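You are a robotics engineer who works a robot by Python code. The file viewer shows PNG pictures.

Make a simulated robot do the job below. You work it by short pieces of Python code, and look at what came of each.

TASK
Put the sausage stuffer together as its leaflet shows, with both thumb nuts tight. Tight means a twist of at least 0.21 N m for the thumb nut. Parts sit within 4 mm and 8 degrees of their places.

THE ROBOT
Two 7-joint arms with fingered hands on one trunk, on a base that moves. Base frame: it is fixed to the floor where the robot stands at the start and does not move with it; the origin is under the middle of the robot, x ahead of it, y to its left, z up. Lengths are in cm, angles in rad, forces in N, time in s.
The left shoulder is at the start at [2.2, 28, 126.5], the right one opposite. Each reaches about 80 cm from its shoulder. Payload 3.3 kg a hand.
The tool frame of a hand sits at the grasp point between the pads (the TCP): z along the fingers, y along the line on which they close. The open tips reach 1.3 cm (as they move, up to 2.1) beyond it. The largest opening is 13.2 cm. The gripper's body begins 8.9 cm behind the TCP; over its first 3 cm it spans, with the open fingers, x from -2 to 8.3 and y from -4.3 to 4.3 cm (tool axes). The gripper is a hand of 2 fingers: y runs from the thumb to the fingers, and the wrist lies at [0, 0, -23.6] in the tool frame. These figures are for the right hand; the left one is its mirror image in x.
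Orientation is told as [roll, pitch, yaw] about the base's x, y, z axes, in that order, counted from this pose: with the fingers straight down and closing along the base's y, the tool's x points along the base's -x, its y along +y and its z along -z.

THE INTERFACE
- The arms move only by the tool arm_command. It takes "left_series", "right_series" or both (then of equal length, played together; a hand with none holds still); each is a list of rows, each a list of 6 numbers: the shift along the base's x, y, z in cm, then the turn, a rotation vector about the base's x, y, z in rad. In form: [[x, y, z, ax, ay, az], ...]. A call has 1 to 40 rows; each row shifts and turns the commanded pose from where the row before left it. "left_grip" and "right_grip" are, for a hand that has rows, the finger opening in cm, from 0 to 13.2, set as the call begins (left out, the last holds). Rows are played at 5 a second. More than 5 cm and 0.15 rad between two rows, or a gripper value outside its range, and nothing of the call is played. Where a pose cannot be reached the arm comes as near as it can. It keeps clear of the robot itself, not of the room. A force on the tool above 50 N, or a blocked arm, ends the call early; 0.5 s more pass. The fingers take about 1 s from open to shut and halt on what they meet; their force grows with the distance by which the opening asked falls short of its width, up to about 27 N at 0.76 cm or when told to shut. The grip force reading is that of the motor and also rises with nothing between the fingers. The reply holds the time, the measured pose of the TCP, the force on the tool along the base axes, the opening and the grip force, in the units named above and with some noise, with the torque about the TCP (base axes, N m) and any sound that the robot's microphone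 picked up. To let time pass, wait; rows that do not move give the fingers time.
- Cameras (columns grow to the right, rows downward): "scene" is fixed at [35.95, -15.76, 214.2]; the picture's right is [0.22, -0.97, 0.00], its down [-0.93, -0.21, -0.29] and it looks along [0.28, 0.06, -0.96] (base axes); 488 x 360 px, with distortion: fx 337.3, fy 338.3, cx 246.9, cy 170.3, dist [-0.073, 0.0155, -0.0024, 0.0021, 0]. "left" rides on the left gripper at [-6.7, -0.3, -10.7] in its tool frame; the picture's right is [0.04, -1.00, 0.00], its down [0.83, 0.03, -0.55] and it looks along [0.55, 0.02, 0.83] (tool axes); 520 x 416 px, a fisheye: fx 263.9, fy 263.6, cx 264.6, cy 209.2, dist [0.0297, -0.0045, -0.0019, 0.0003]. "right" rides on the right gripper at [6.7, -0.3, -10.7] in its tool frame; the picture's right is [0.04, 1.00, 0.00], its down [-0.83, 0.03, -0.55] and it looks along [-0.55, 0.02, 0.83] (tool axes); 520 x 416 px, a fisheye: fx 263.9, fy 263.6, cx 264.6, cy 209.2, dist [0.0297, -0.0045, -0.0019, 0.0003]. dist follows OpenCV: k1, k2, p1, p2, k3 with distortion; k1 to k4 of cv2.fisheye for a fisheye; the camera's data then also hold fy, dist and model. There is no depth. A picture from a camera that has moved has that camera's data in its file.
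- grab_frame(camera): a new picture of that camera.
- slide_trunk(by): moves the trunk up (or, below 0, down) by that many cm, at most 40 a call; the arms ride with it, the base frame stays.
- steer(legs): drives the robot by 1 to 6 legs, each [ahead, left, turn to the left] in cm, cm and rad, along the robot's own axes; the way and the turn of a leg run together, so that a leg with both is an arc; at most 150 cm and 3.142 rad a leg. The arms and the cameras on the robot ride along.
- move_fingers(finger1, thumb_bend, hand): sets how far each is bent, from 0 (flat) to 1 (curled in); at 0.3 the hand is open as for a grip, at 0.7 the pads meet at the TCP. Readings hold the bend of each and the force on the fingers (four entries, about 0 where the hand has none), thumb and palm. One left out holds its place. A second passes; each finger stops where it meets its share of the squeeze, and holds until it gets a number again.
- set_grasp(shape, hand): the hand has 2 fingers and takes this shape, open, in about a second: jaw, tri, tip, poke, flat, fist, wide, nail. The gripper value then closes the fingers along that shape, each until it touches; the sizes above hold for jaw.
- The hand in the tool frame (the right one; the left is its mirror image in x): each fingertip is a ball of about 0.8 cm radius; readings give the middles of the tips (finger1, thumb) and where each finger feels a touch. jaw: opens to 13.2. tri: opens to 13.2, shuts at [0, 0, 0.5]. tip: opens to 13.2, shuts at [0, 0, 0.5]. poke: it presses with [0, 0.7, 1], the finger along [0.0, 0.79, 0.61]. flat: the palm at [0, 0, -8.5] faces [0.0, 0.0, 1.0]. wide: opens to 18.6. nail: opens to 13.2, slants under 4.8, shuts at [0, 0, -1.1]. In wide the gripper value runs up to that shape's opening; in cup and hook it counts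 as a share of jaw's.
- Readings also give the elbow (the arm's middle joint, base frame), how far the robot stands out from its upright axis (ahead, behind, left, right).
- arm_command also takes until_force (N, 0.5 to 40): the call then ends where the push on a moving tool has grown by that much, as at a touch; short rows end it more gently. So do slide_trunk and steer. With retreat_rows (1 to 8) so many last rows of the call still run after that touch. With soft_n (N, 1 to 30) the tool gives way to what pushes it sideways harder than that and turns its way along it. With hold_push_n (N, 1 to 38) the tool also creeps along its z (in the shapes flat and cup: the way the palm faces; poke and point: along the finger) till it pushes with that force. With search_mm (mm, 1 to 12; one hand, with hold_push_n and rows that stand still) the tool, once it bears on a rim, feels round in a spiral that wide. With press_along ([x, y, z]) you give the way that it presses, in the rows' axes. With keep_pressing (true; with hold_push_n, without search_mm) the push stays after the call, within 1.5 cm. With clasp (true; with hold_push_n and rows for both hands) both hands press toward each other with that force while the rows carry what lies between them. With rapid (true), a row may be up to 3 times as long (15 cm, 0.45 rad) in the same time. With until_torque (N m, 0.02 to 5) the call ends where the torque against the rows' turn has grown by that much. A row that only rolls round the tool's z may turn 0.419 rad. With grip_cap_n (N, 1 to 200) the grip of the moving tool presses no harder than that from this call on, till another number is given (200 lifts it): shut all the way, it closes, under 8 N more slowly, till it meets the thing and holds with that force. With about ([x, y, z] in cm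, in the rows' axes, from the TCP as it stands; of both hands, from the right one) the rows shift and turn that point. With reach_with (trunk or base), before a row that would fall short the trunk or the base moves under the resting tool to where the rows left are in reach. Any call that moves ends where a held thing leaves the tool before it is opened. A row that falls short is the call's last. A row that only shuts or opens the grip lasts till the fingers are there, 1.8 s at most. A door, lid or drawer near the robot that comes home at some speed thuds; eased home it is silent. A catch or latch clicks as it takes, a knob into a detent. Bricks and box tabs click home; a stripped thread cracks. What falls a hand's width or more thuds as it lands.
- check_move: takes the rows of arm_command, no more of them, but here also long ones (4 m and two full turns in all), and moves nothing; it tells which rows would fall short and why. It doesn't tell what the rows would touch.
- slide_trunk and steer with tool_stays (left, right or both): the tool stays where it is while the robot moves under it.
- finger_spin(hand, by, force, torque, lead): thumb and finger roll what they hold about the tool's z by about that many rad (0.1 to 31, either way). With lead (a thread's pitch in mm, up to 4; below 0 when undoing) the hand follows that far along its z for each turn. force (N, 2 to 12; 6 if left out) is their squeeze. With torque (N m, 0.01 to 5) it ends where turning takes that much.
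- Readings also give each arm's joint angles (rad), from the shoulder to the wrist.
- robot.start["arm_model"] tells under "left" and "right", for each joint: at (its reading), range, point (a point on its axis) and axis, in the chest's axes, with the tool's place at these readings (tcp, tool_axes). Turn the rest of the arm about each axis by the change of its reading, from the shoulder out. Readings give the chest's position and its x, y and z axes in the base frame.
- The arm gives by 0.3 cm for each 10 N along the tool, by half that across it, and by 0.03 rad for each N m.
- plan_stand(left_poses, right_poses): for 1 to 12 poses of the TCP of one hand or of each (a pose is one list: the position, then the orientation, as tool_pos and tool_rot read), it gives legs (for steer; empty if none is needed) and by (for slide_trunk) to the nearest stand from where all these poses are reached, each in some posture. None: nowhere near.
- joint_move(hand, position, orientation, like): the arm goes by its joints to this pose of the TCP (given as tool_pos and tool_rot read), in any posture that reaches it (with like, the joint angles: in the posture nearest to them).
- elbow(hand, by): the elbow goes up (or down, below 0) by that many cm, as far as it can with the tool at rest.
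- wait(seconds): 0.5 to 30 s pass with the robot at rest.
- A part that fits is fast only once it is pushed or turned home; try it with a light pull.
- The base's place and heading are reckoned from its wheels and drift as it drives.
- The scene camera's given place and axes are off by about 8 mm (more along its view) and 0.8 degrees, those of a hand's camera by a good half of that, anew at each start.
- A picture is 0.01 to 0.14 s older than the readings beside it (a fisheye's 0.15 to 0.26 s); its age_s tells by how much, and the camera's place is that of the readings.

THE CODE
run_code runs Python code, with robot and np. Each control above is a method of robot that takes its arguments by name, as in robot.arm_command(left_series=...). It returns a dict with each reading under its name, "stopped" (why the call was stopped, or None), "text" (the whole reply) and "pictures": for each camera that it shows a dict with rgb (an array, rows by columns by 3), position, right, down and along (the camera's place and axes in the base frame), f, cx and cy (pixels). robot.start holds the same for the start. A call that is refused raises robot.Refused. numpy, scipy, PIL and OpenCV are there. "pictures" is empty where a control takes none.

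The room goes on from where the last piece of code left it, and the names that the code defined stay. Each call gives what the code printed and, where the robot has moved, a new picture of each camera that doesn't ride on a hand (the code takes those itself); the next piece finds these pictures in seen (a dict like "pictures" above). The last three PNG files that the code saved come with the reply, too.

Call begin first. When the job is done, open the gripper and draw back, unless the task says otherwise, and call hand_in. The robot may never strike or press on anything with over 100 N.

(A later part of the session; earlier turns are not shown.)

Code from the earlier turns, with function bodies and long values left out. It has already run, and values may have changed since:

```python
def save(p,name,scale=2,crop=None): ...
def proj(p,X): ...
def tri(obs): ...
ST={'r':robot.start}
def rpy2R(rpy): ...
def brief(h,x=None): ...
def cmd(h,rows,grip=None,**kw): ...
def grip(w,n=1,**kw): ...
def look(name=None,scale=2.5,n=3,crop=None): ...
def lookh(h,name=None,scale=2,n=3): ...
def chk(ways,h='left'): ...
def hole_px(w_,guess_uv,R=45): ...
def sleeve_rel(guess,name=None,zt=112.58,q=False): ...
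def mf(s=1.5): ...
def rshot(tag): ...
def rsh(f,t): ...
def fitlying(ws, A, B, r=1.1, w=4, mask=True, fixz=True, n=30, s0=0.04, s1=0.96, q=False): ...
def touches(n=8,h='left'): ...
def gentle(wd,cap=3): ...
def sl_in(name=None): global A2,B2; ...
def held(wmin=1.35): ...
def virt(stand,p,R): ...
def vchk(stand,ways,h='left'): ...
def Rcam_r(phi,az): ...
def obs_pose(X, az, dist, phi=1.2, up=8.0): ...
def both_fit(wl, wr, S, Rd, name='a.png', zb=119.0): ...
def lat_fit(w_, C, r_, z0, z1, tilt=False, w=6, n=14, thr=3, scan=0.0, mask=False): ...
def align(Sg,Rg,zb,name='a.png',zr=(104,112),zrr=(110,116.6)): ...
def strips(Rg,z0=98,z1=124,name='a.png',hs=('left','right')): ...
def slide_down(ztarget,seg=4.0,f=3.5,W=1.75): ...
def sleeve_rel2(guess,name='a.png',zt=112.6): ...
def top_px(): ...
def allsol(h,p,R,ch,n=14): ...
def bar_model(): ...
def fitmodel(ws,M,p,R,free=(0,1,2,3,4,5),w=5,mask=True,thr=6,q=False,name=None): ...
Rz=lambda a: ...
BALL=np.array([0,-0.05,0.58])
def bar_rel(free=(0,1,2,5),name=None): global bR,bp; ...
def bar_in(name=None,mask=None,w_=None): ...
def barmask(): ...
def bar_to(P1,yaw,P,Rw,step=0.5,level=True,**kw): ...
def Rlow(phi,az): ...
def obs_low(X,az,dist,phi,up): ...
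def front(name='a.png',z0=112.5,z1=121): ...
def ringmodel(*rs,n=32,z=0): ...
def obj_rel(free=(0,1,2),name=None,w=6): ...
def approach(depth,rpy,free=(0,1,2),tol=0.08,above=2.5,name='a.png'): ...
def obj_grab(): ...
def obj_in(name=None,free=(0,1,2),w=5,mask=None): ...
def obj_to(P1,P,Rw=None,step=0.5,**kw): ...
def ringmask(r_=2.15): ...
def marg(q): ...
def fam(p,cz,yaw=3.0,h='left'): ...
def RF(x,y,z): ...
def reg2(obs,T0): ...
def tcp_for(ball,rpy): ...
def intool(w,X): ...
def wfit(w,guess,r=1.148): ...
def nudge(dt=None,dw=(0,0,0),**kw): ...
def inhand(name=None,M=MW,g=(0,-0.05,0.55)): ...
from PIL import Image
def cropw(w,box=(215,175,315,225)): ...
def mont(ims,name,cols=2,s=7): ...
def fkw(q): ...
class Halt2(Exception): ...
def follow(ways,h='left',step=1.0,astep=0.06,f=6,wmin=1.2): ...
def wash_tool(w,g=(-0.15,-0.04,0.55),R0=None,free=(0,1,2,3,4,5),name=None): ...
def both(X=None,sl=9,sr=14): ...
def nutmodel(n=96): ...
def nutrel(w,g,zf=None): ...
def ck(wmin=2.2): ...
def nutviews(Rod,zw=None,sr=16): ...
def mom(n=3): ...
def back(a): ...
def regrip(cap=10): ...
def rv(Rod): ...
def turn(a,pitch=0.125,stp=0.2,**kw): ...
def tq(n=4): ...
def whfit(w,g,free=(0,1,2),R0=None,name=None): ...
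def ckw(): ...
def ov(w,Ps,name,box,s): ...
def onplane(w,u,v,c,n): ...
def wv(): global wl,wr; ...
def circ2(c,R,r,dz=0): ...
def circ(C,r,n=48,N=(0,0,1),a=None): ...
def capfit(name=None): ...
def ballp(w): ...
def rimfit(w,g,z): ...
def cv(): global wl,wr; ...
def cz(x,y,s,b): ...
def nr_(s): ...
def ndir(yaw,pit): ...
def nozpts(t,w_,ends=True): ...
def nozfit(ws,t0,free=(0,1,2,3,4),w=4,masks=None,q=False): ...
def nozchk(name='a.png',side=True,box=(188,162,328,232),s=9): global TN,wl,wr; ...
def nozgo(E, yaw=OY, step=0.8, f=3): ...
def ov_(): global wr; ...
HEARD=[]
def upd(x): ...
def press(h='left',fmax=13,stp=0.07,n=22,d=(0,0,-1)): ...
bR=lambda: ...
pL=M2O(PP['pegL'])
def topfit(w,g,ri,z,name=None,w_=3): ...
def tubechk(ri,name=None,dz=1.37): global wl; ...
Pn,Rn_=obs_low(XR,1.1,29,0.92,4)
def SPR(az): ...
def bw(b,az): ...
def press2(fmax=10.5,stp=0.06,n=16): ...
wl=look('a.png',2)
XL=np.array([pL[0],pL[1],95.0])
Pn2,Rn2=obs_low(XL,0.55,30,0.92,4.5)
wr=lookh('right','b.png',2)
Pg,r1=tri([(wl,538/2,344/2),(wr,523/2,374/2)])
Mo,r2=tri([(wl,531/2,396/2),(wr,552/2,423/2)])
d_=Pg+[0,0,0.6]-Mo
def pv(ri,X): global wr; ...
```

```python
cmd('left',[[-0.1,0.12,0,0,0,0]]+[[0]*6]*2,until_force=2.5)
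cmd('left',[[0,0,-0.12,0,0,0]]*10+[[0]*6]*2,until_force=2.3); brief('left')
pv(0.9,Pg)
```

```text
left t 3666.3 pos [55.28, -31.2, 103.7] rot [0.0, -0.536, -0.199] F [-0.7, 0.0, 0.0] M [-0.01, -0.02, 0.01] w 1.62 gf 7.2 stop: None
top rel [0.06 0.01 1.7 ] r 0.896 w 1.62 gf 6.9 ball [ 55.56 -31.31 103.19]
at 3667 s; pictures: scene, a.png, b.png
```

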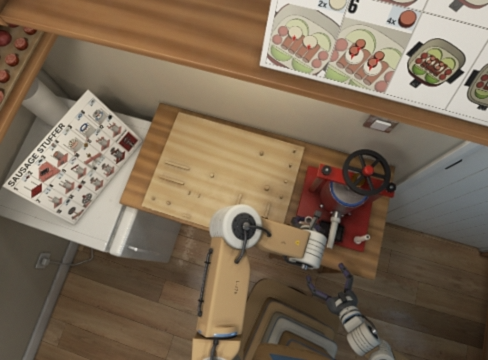

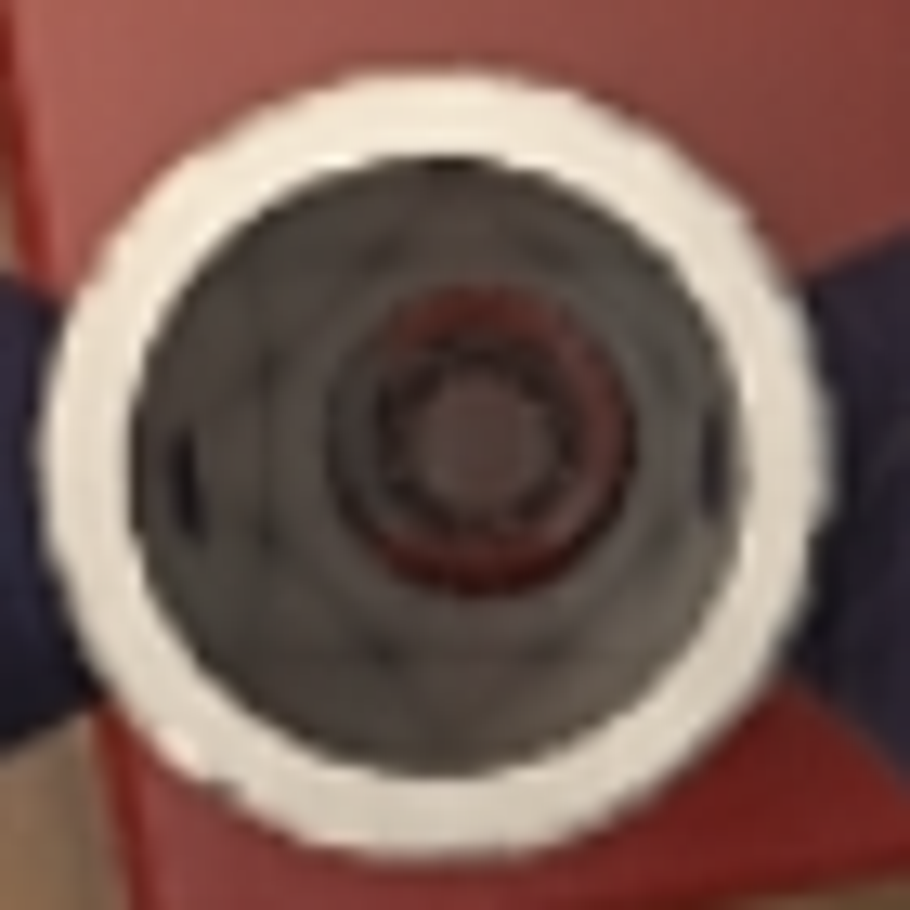

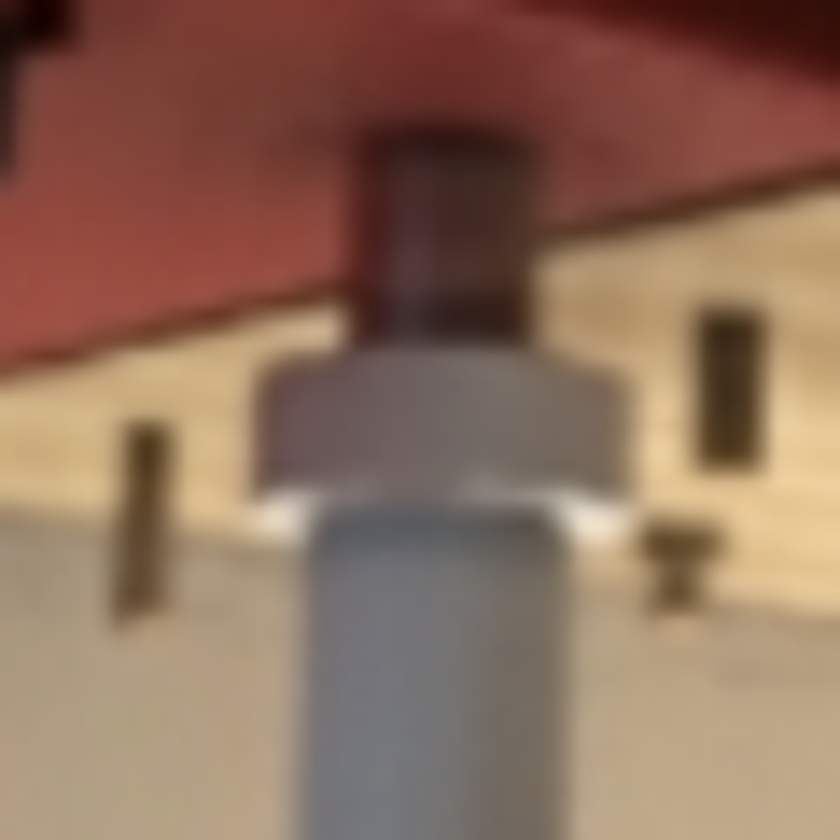

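```python
cmd('left',[[0.03,0,0,0,0,0]]+[[0,0,-0.12,0,0,0]]*20+[[0]*6]*2,until_force=2.2); brief('left')
upd(robot.wait(seconds=1)); print(ST['r']['left_mean force'])
pv(0.9,Pg)
```

```text
left t 3672.1 pos [55.57, -31.14, 101.54] rot [0.0, -0.536, -0.199] F [-0.5, 0.4, -0.1] M [-0.04, -0.02, -0.01] w 1.62 gf 7.2 stop: stopped in row 21 (left hand): the force on the tool changed by as much as was asked; the commanded pose now lies on the row's line, as far along as the tool got
[0.27, 0.38, 1.07]
top rel [ 0.01 -0.    1.7 ] r 0.904 w 1.62 gf 7.4 ball [ 55.83 -31.4  101.1 ]
at 3674 s; pictures: scene, a.png, b.png
```

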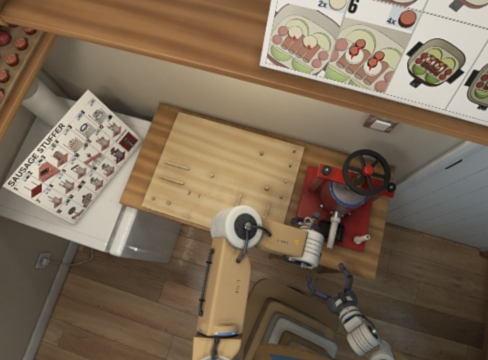

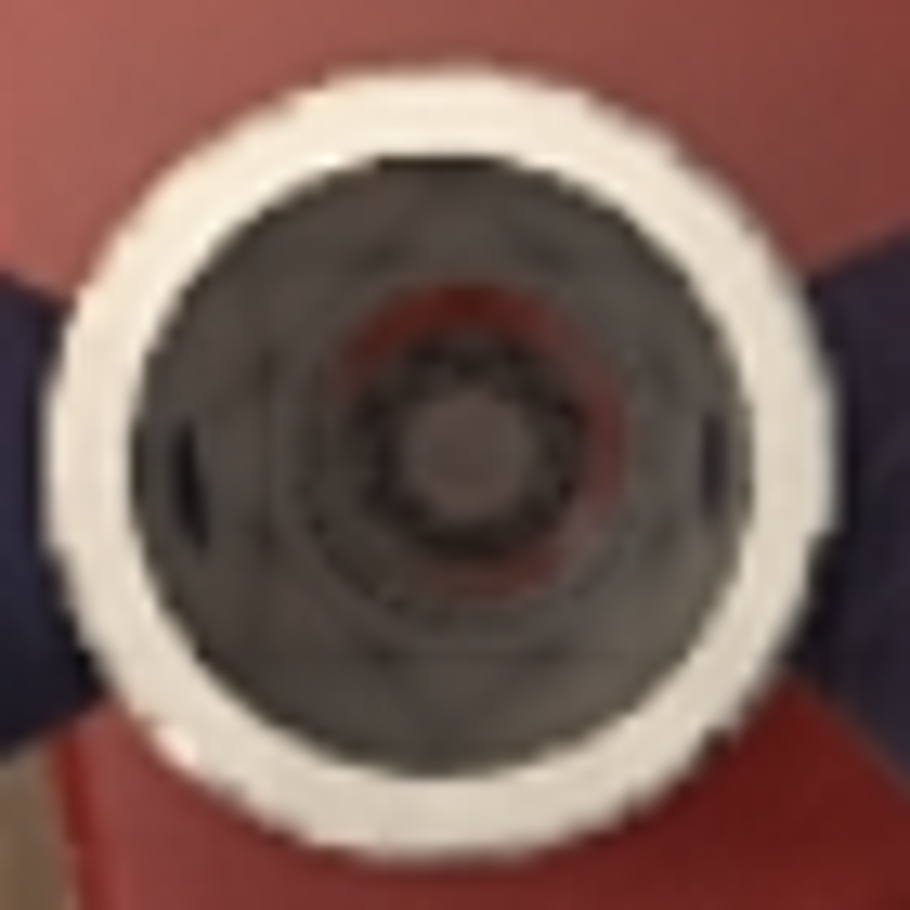

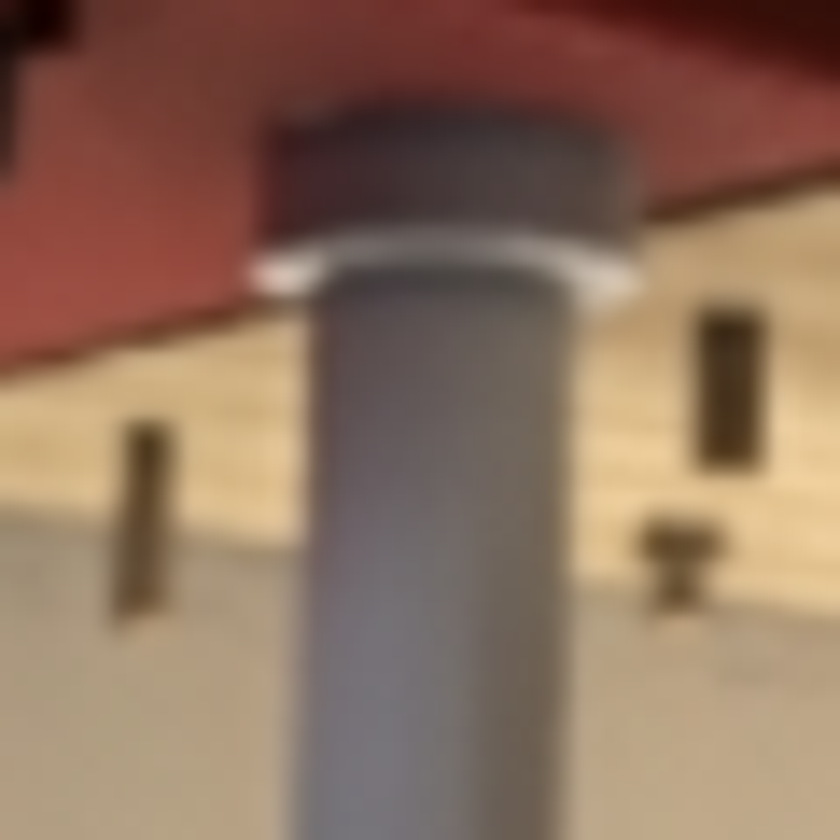

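```python
grip(2.6,3); grip(3.5,3); brief('left')
cmd('left',[[0,0,0.4,0,0,0]]*9+[[0]*6]*2,until_force=2.5)
w_=look(None); b=ballp(w_); zi=topfit(w_,b,0.9,102.8,'a.png',w_=5)
d_=zi[:3]-b
cmd('left',[[d_[0],d_[1],0,0,0,0]]+[[0]*6]*5,grip=0.35); brief('left')
cmd('left',[[0,0,-0.1,0,0,0]]*13+[[0]*6]*2,until_force=2.2); brief('left')
press2()
wr=lookh('right',None); save(wr,'b.png',4,crop=(200,150,340,330))
cmd('left',[[0,0,0.12,0,0,0]]*7+[[0,0,0.5,0,0,0]]*6+[[0]*6]*2); grip(6,4); brief('left')
wl=look('a.png',2); wr=lookh('right','c.png',2)
```

```text
left t 3676.7 pos [55.56, -31.29, 101.57] rot [0.0, -0.536, -0.199] F [0.0, 0.0, -0.2] M [0.01, 0.02, -0.01] w 3.51 gf 0.0 stop: None
top [ 55.767 -31.345 102.8     0.905] rel ball [ 0.14  0.08 -1.81]
left t 3681.3 pos [55.59, -31.09, 105.13] rot [0.0, -0.536, -0.199] F [-0.7, 0.6, 0.2] M [0.02, 0.01, -0.01] w 0.57 gf 0.1 stop: None
left t 3684.5 pos [55.55, -31.22, 104.01] rot [0.0, -0.536, -0.199] F [-0.2, -0.6, 0.3] M [0.03, -0.01, -0.01] w 0.37 gf 0.0 stop: stopped in row 14 (left hand): the force on the tool changed by as much as was asked; the commanded pose now lies on the row's line, as far along as the tool got
push [1.7, 1.1, 1.8, 1.1, 1.6, 1.9, 2.7, 3.4, 4.1] F [-0.52 -2.79  4.11] pos [ 55.62 -31.24 103.58] touch [[0.29, 1.63, 0.67], [0.11, -0.42, 0.67]]
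left t 3699.2 pos [55.68, -31.07, 107.22] rot [-0.001, -0.537, -0.199] F [0.8, -0.1, -0.7] M [0.0, -0.02, -0.01] w 5.93 gf 0.0 stop: None
at 3700 s; pictures: scene, b.png, a.png, c.png
```

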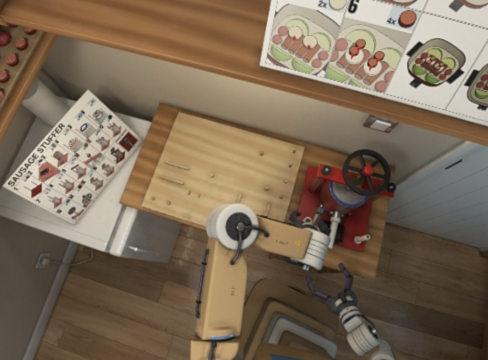

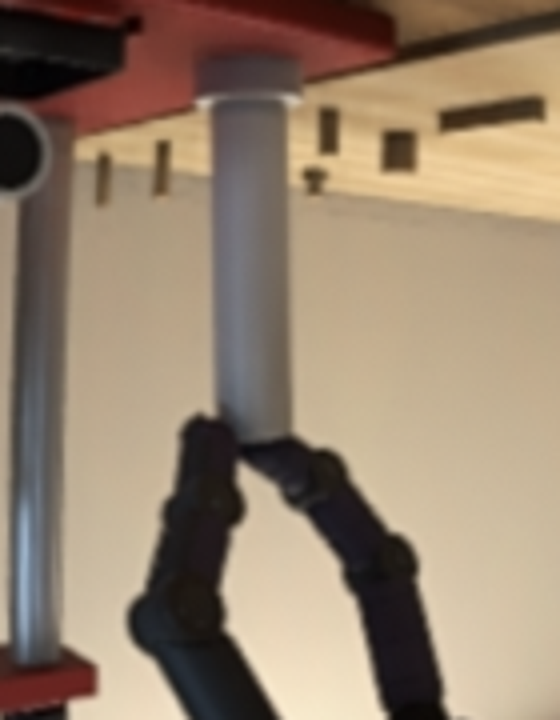

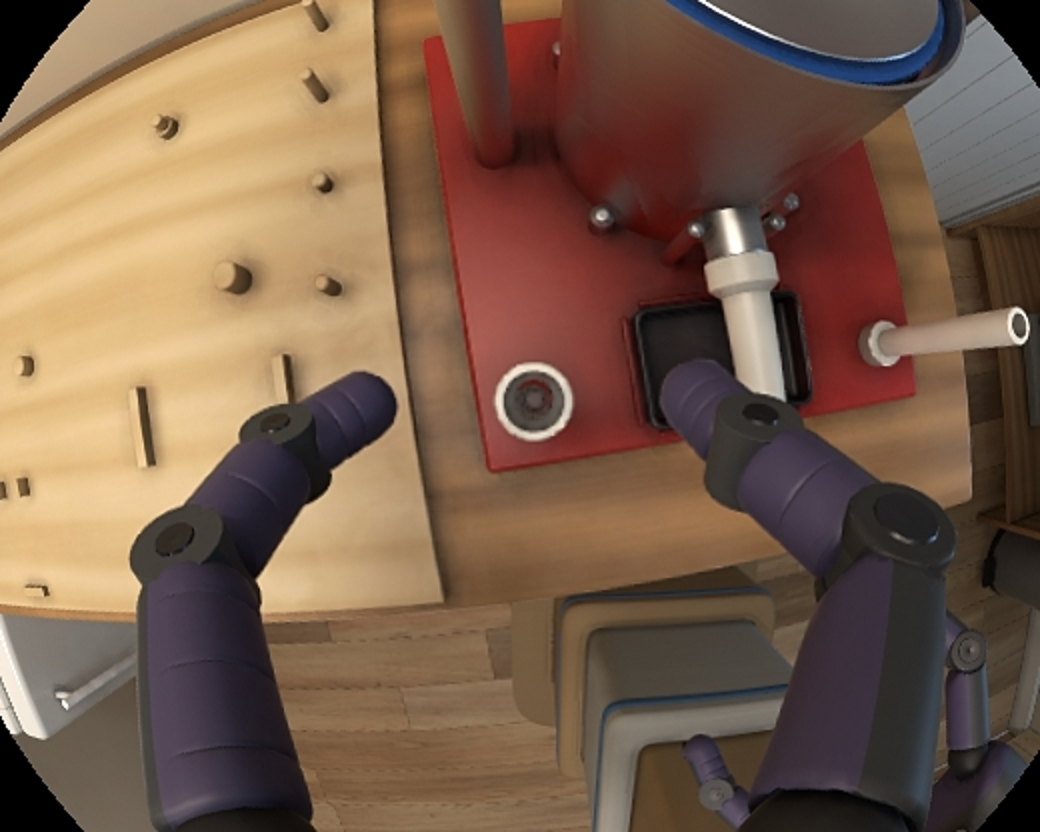

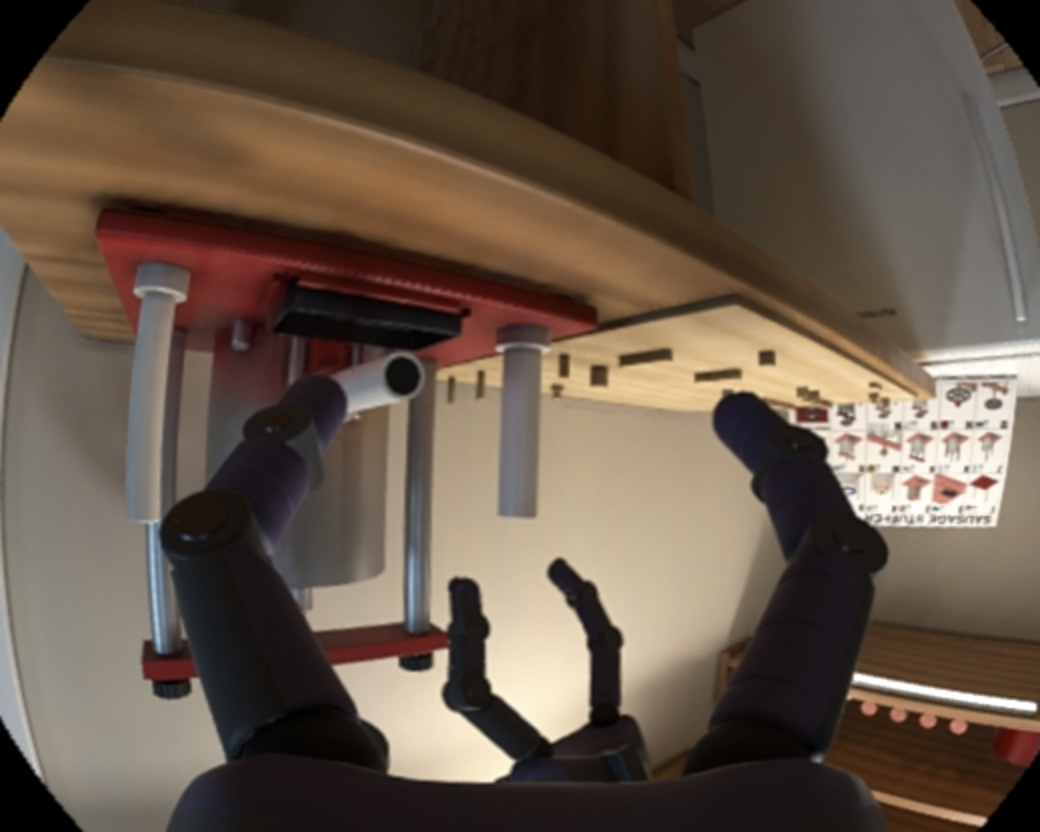

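```python
follow([bw([55.5,-29,112],-0.2),bw([56,-18,121],-0.15),(np.array([66,-21.5,121]),rpy2R([0,-0.5,-0.1]))],step=2,astep=0.06,f=5,wmin=0); brief('left')
az=0.2; Rd=rpy2R([0,-1.0,az]); f_=np.array([np.cos(az),np.sin(az),0])
AX=np.array([68.55,-42.2,0])
Db=AX-f_*3.2+[0,0,111.3]; Pd=Db-Rd@np.array(BALL)
ways=[(np.array([39,-42,106]),Rn2),(np.array([44,-46,115]),Rd),(Pd-f_*8+[0,0,2.5],Rd)]
chk(ways+[(Pd,Rd),(Pd+[0,0,-3],Rd)],'right')
follow(ways,'right',step=2,astep=0.06,f=5,wmin=0); cmd('right',[[0]*6]*4,grip=4); brief('right')
wl=look('a.png',2); wr=lookh('right','b.png',2)
```

```text
left t 3713.9 pos [66.09, -21.62, 120.86] rot [-0.001, -0.501, -0.108] F [0.7, 0.2, -0.5] M [0.02, 0.0, 0.02] w 5.93 gf 0.0 stop: None
every row is in reach
right t 3730.8 pos [57.1, -44.58, 114.06] rot [0.005, -1.0, 0.194] F [0.2, 0.3, 0.1] M [-0.03, -0.02, -0.01] w 4.01 gf 0.1 stop: None
at 3732 s; pictures: scene, a.png, b.png
```

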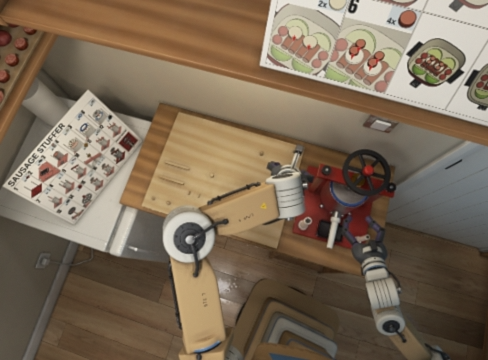

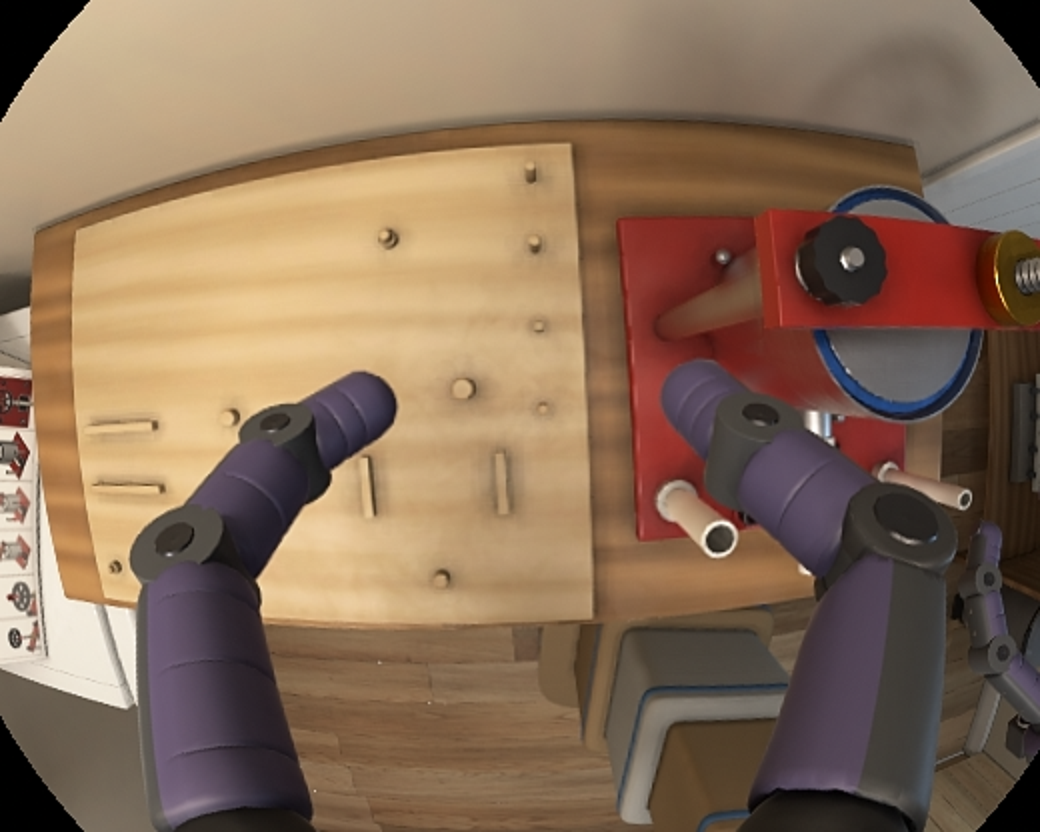

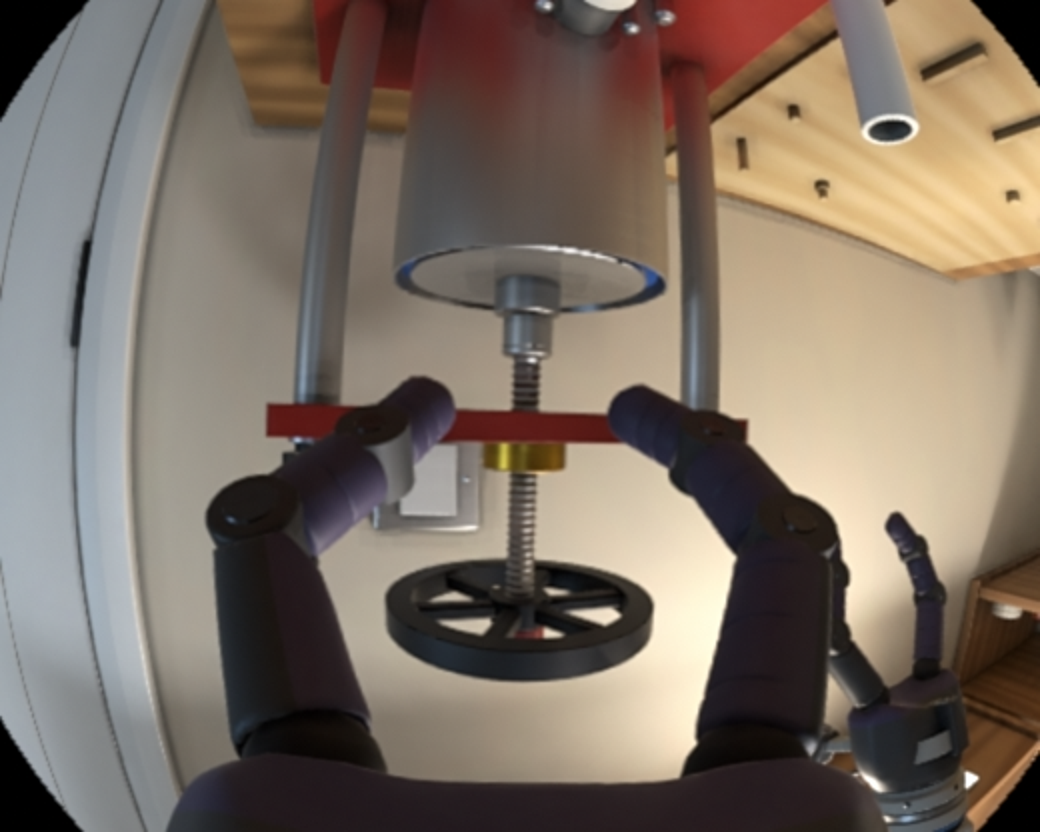

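```python
b1=AX-f_*5+[0,0,111.3]; b2=AX-f_*2.2+[0,0,110.2]
follow([(b1-Rd@np.array(BALL),Rd),(b2-Rd@np.array(BALL),Rd)],'right',step=0.7,f=3,wmin=0); cmd('right',[[0]*6]*2,grip=3.4)
wl=look(None); wr=lookh('right',None); save(wl,'a.png',6,crop=(400,130,520,260)); save(wr,'b.png',2)
brief('right')
```

```text
right t 3739.7 pos [65.94, -42.75, 110.48] rot [0.002, -0.995, 0.196] F [0.7, 0.9, -0.3] M [-0.03, -0.02, -0.02] w 3.33 gf 0.0 stop: None
at 3740 s; pictures: scene, a.png, b.png
```

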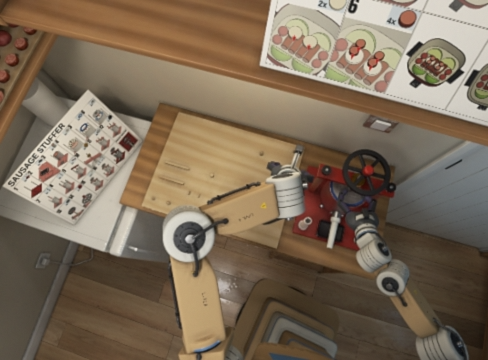

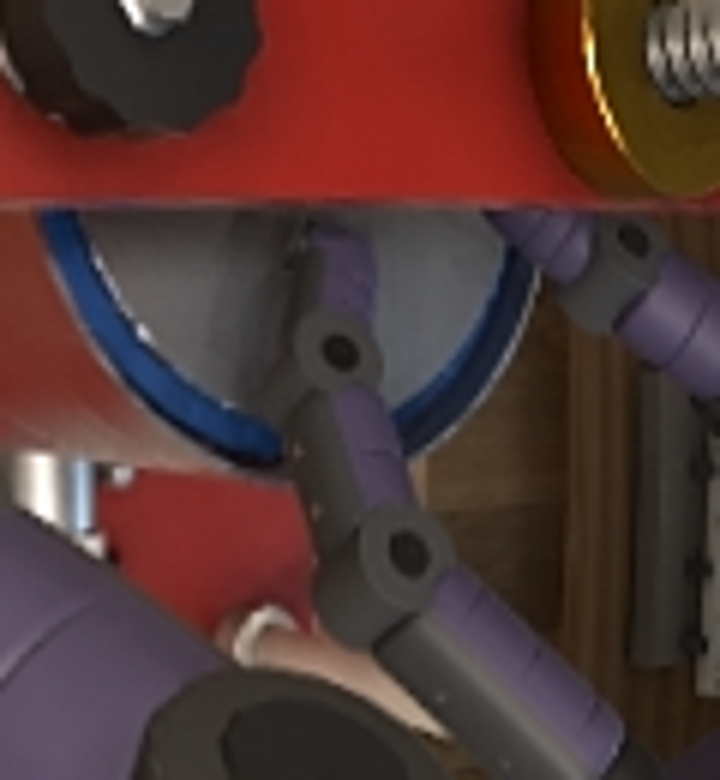

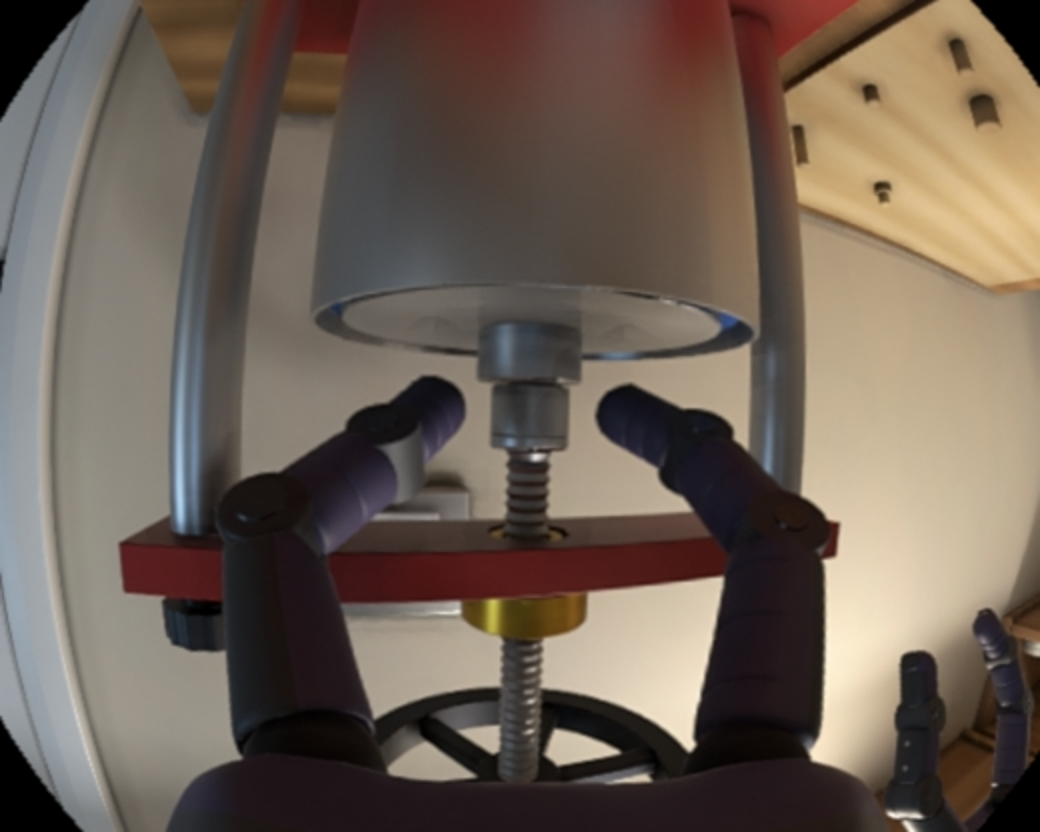

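```python
cmd('right',[list(f_*0.3)+[0,0,0]]*2+[[0,0,-0.12,0,0,0]]*16+[[0]*6]*2,until_force=2.5); brief('right')
press('right',fmax=12)
wr=lookh('right','b.png',2)
cmd('right',[[0,0,0.15,0,0,0]]*8+[[0,0,0.3,0,0,0]]*4+[[0]*6]*2); brief('right')
print(HEARD)
```

```text
right t 3743.8 pos [66.67, -42.76, 108.81] rot [0.001, -0.996, 0.198] F [0.2, 0.1, 1.0] M [-0.06, 0.01, 0.01] w 3.33 gf 0.0 stop: stopped in row 18 (right hand): the force on the tool changed by as much as was asked; the commanded pose now lies on the row's line, as far along as the tool got
push [2.1, 3.6, 5.3, 7.5, 7.9, 9.3, 11.9, 11.2, 12.7] F [-0.86 -1.44 12.69] pos [ 66.49 -42.44 108.93] touch [[0.59, 2.38, 1.34], [0.47, -2.84, 1.43]]
right t 3756.0 pos [66.56, -42.56, 110.47] rot [-0.004, -0.997, 0.202] F [-0.7, 0.1, 0.5] M [0.0, -0.02, -0.01] w 3.42 gf 0.1 stop: None
[(3271.9, 'heard: snap')]
at 3756 s; pictures: scene, b.png
```

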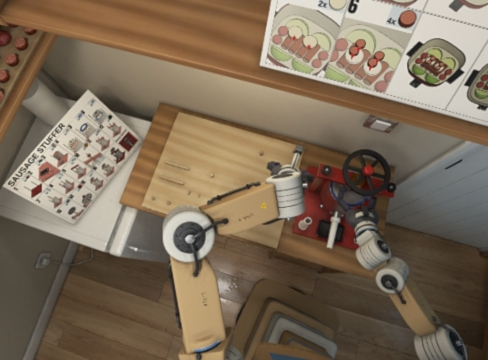

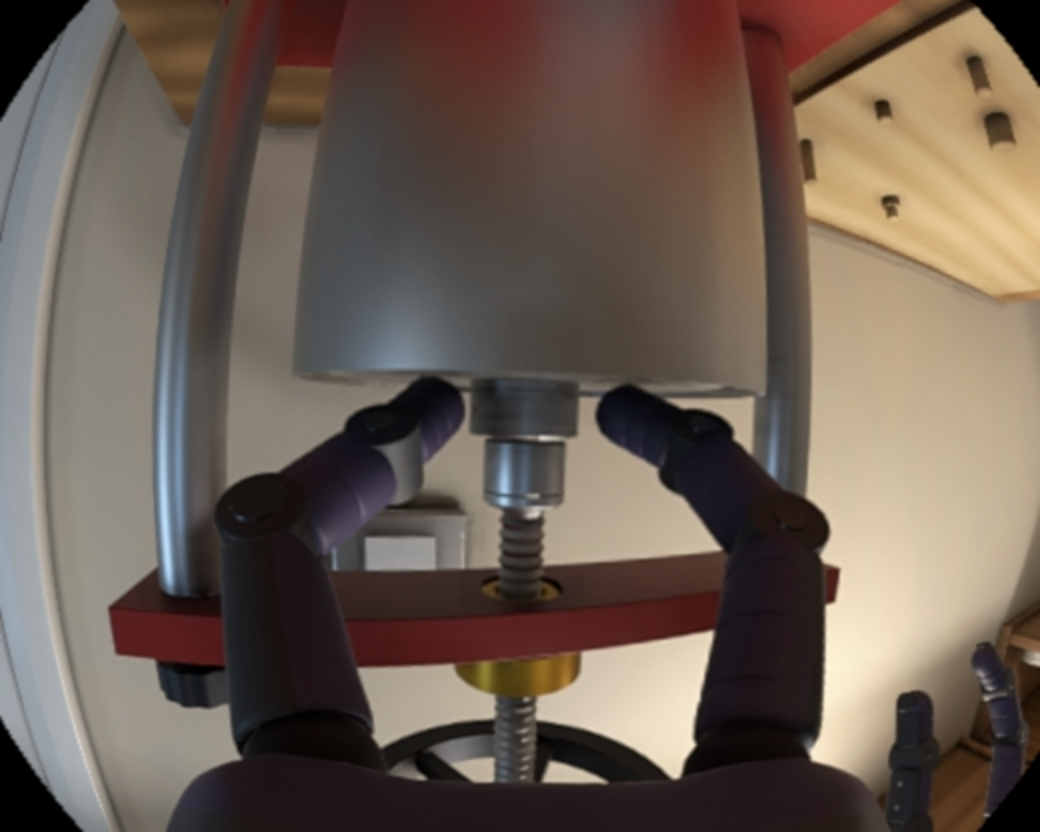

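```python
follow([(b1-Rd@np.array(BALL)+[0,0,0.3],Rd),(Pd-f_*8+[0,0,3.2],Rd)],'right',step=0.8,f=3,wmin=0); cmd('right',[[0]*6]*4,grip=11)
wr=lookh('right',None); save(wr,'b.png',4,crop=(110,90,400,350))
follow([(np.array([44,-46,113]),Rd),(np.array([38,-46,107]),rpy2R([0,-0.95,0.15]))],'right',step=2,f=5,wmin=0); cmd('right',[[0]*6]*2,grip=13)
wr=lookh('right',None); Image.fromarray(np.asarray(wr['rgb'])[::-1,::-1]).crop((130,70,390,340)).resize((1040,1080),Image.BICUBIC).save('c.png')
wl=look('a.png',2)
```

```text
at 3774 s; pictures: scene, b.png, c.png, a.png
```

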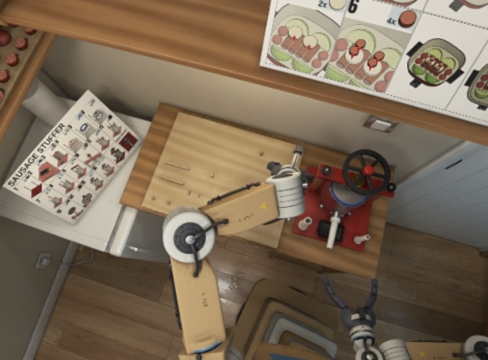

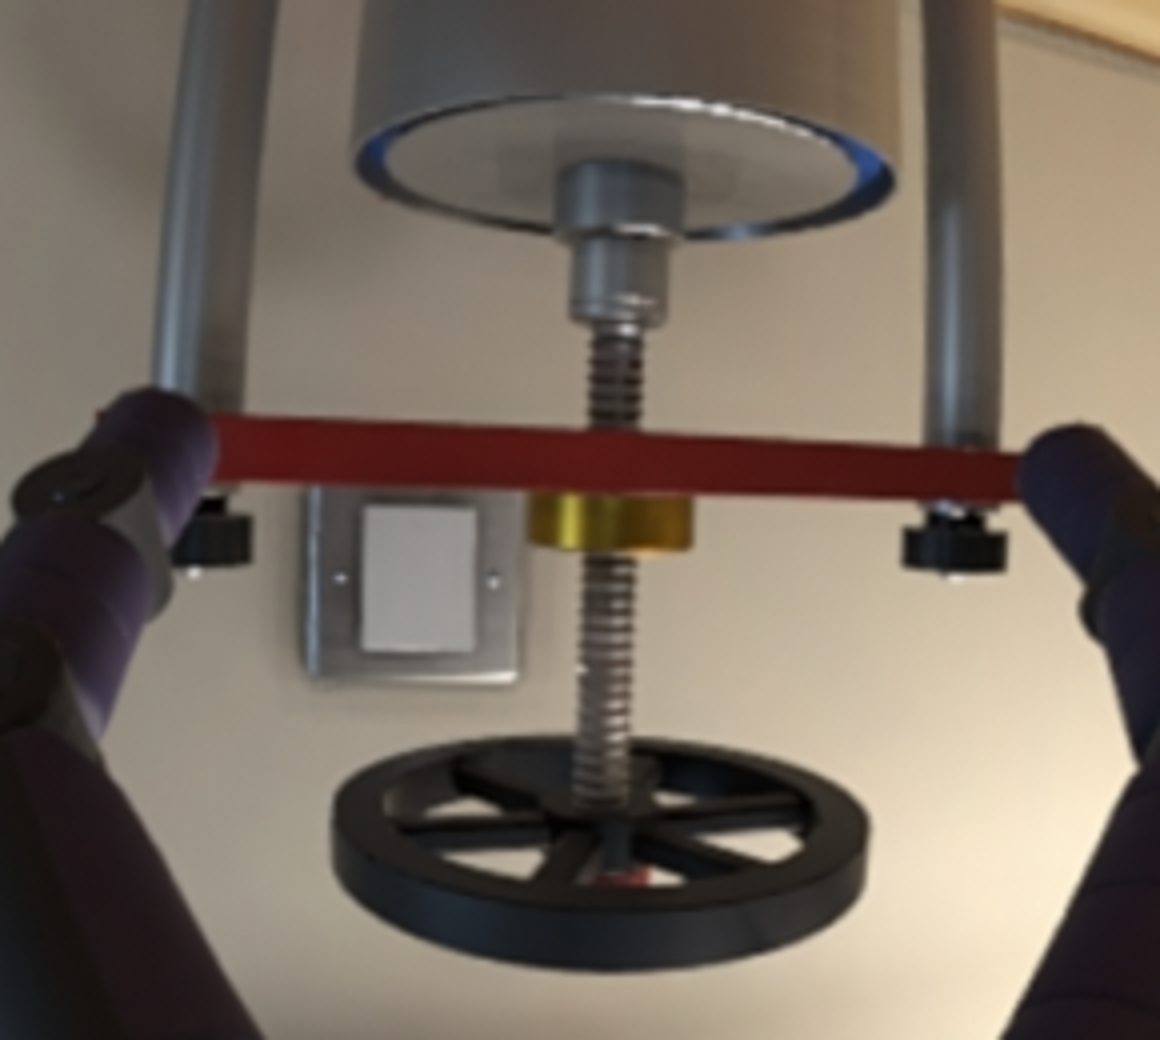

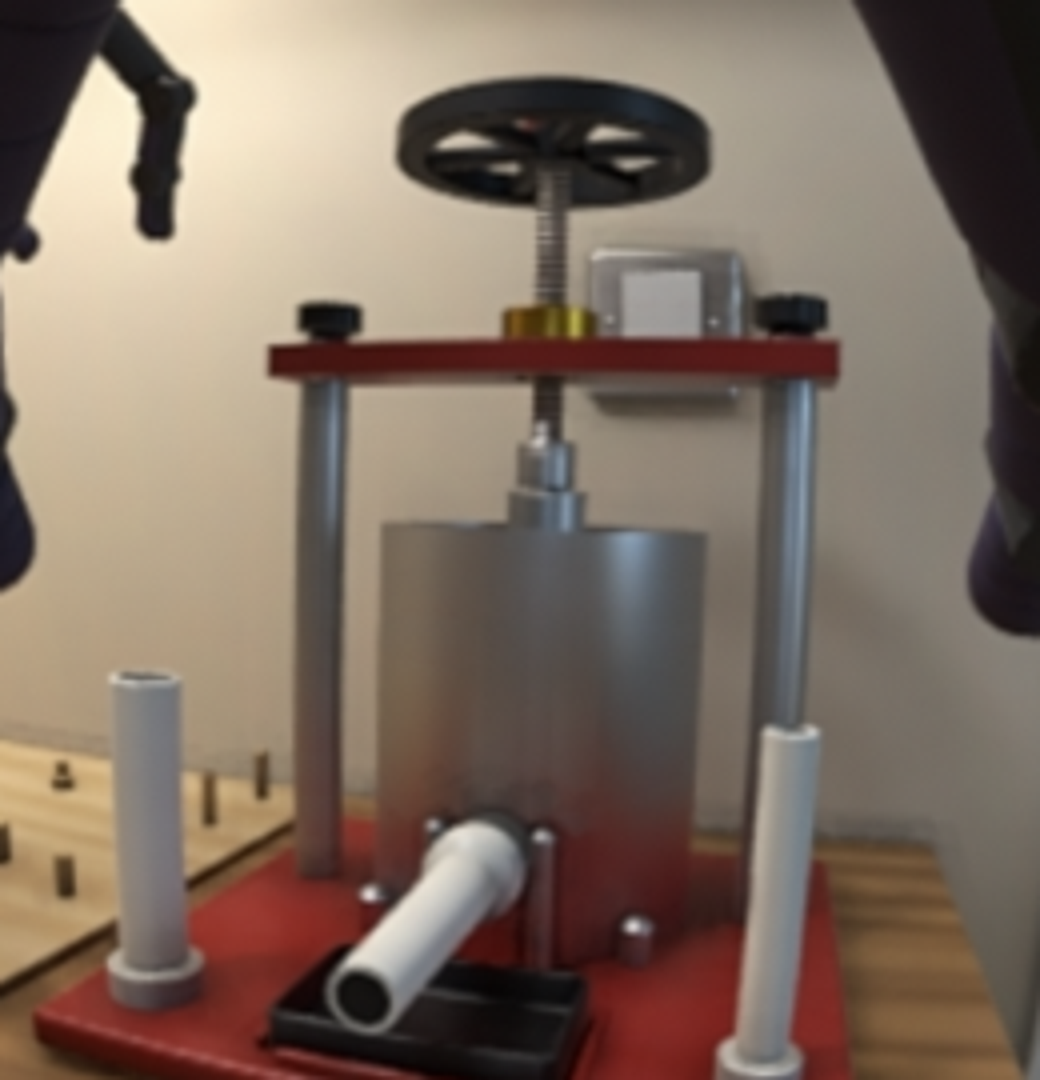

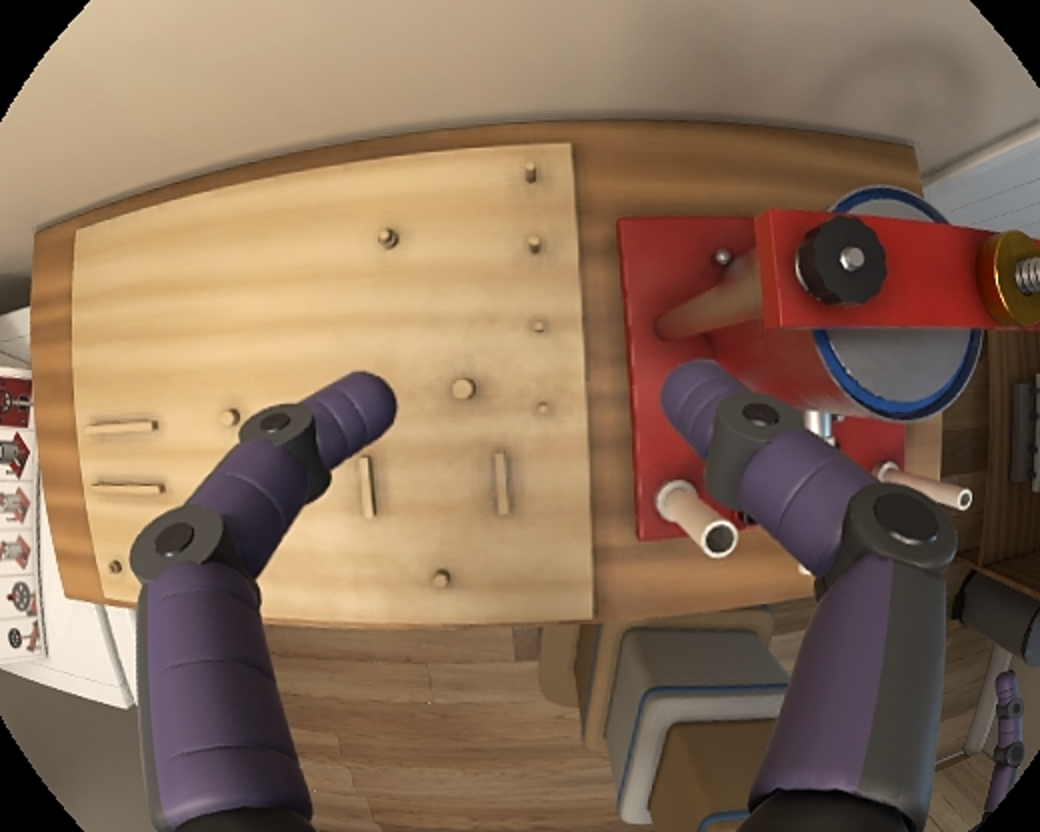

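```python
follow([(np.array([54,-12,122]),rpy2R([0,-0.5,-0.15]))],step=2,f=5,wmin=0); cmd('left',[[0]*6]*4,grip=11)
upd(robot.steer(legs=[[-12,0,0]],until_force=10)); print(ST['r']['stopped'],ST['r']['robot x, y, heading'])
upd(robot.wait(seconds=3)); brief('left'); brief('right'); print(HEARD)
sc=robot.grab_frame(camera='scene')['pictures']['scene']; save(sc,'a.png',7,crop=(270,130,410,280))
wr=lookh('right',None); Image.fromarray(np.asarray(wr['rgb'])[::-1,::-1]).crop((150,90,370,330)).resize((880,960),Image.BICUBIC).save('c.png')
```

```text
None [-5.59, -37.52, -0.239]
left t 3789.4 pos [42.07, -9.19, 122.09] rot [0.002, -0.501, -0.154] F [0.0, 0.2, 0.2] M [0.04, -0.01, 0.03] w 11.02 gf 0.0 stop: None
right t 3789.4 pos [27.42, -43.0, 108.16] rot [0.009, -0.953, 0.153] F [-0.5, -0.1, 0.5] M [-0.01, -0.02, 0.01] w 13.13 gf 0.0 stop: None
[(3271.9, 'heard: snap')]
at 3790 s; pictures: scene, a.png, c.png
```

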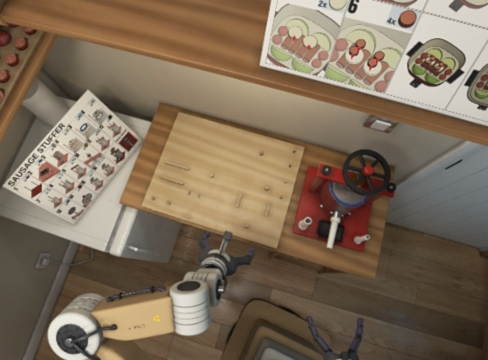

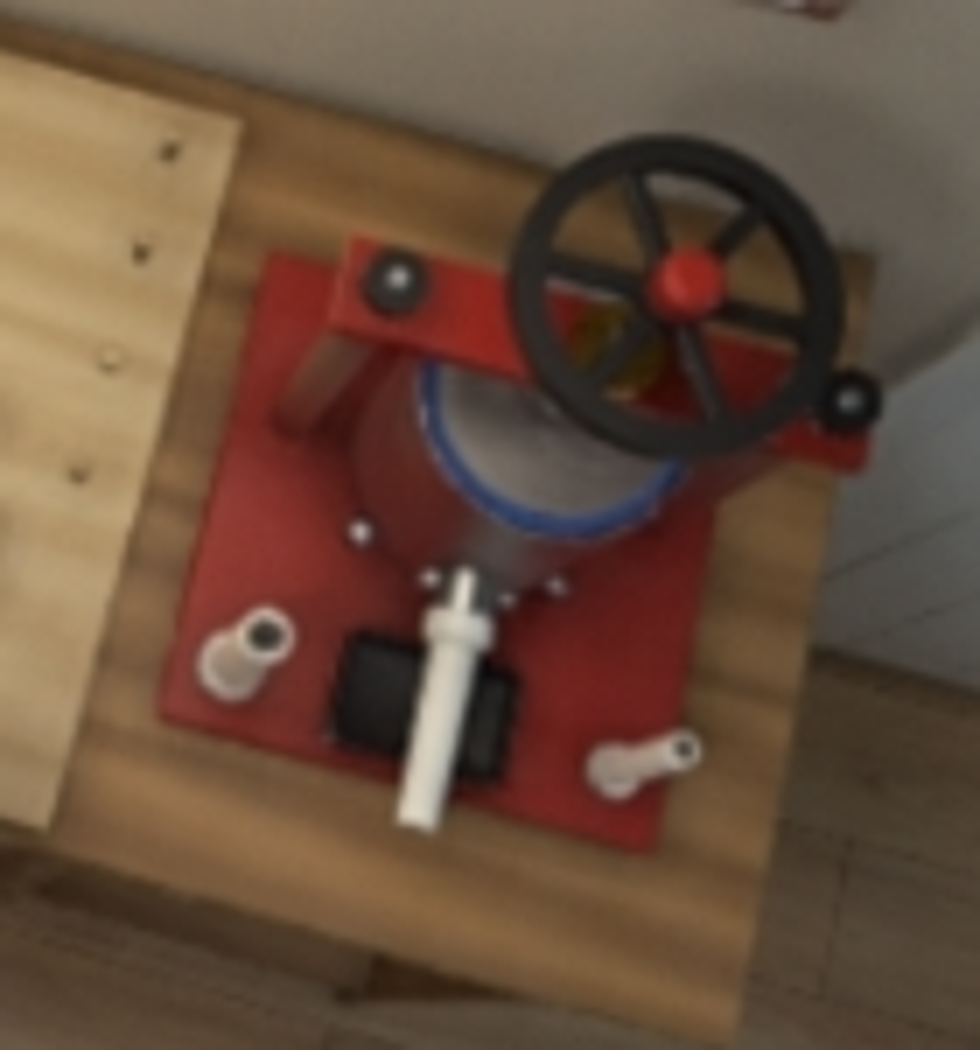

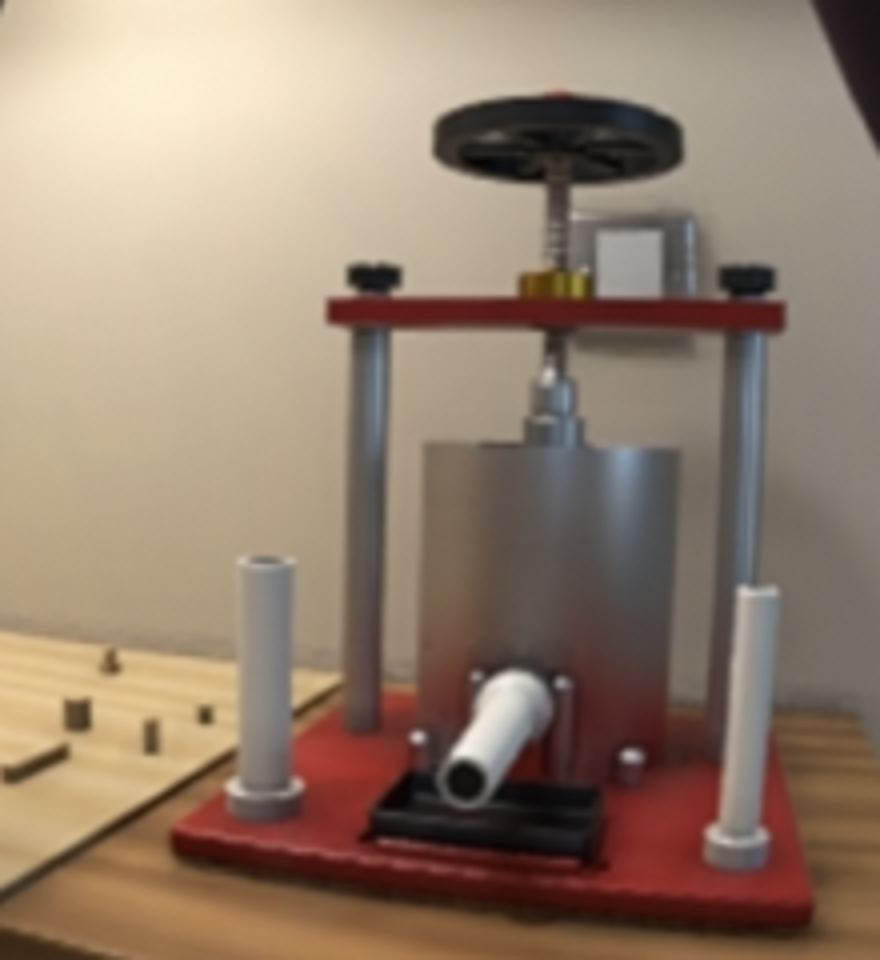

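Request:
hand_in()

```text
Handed in.
```

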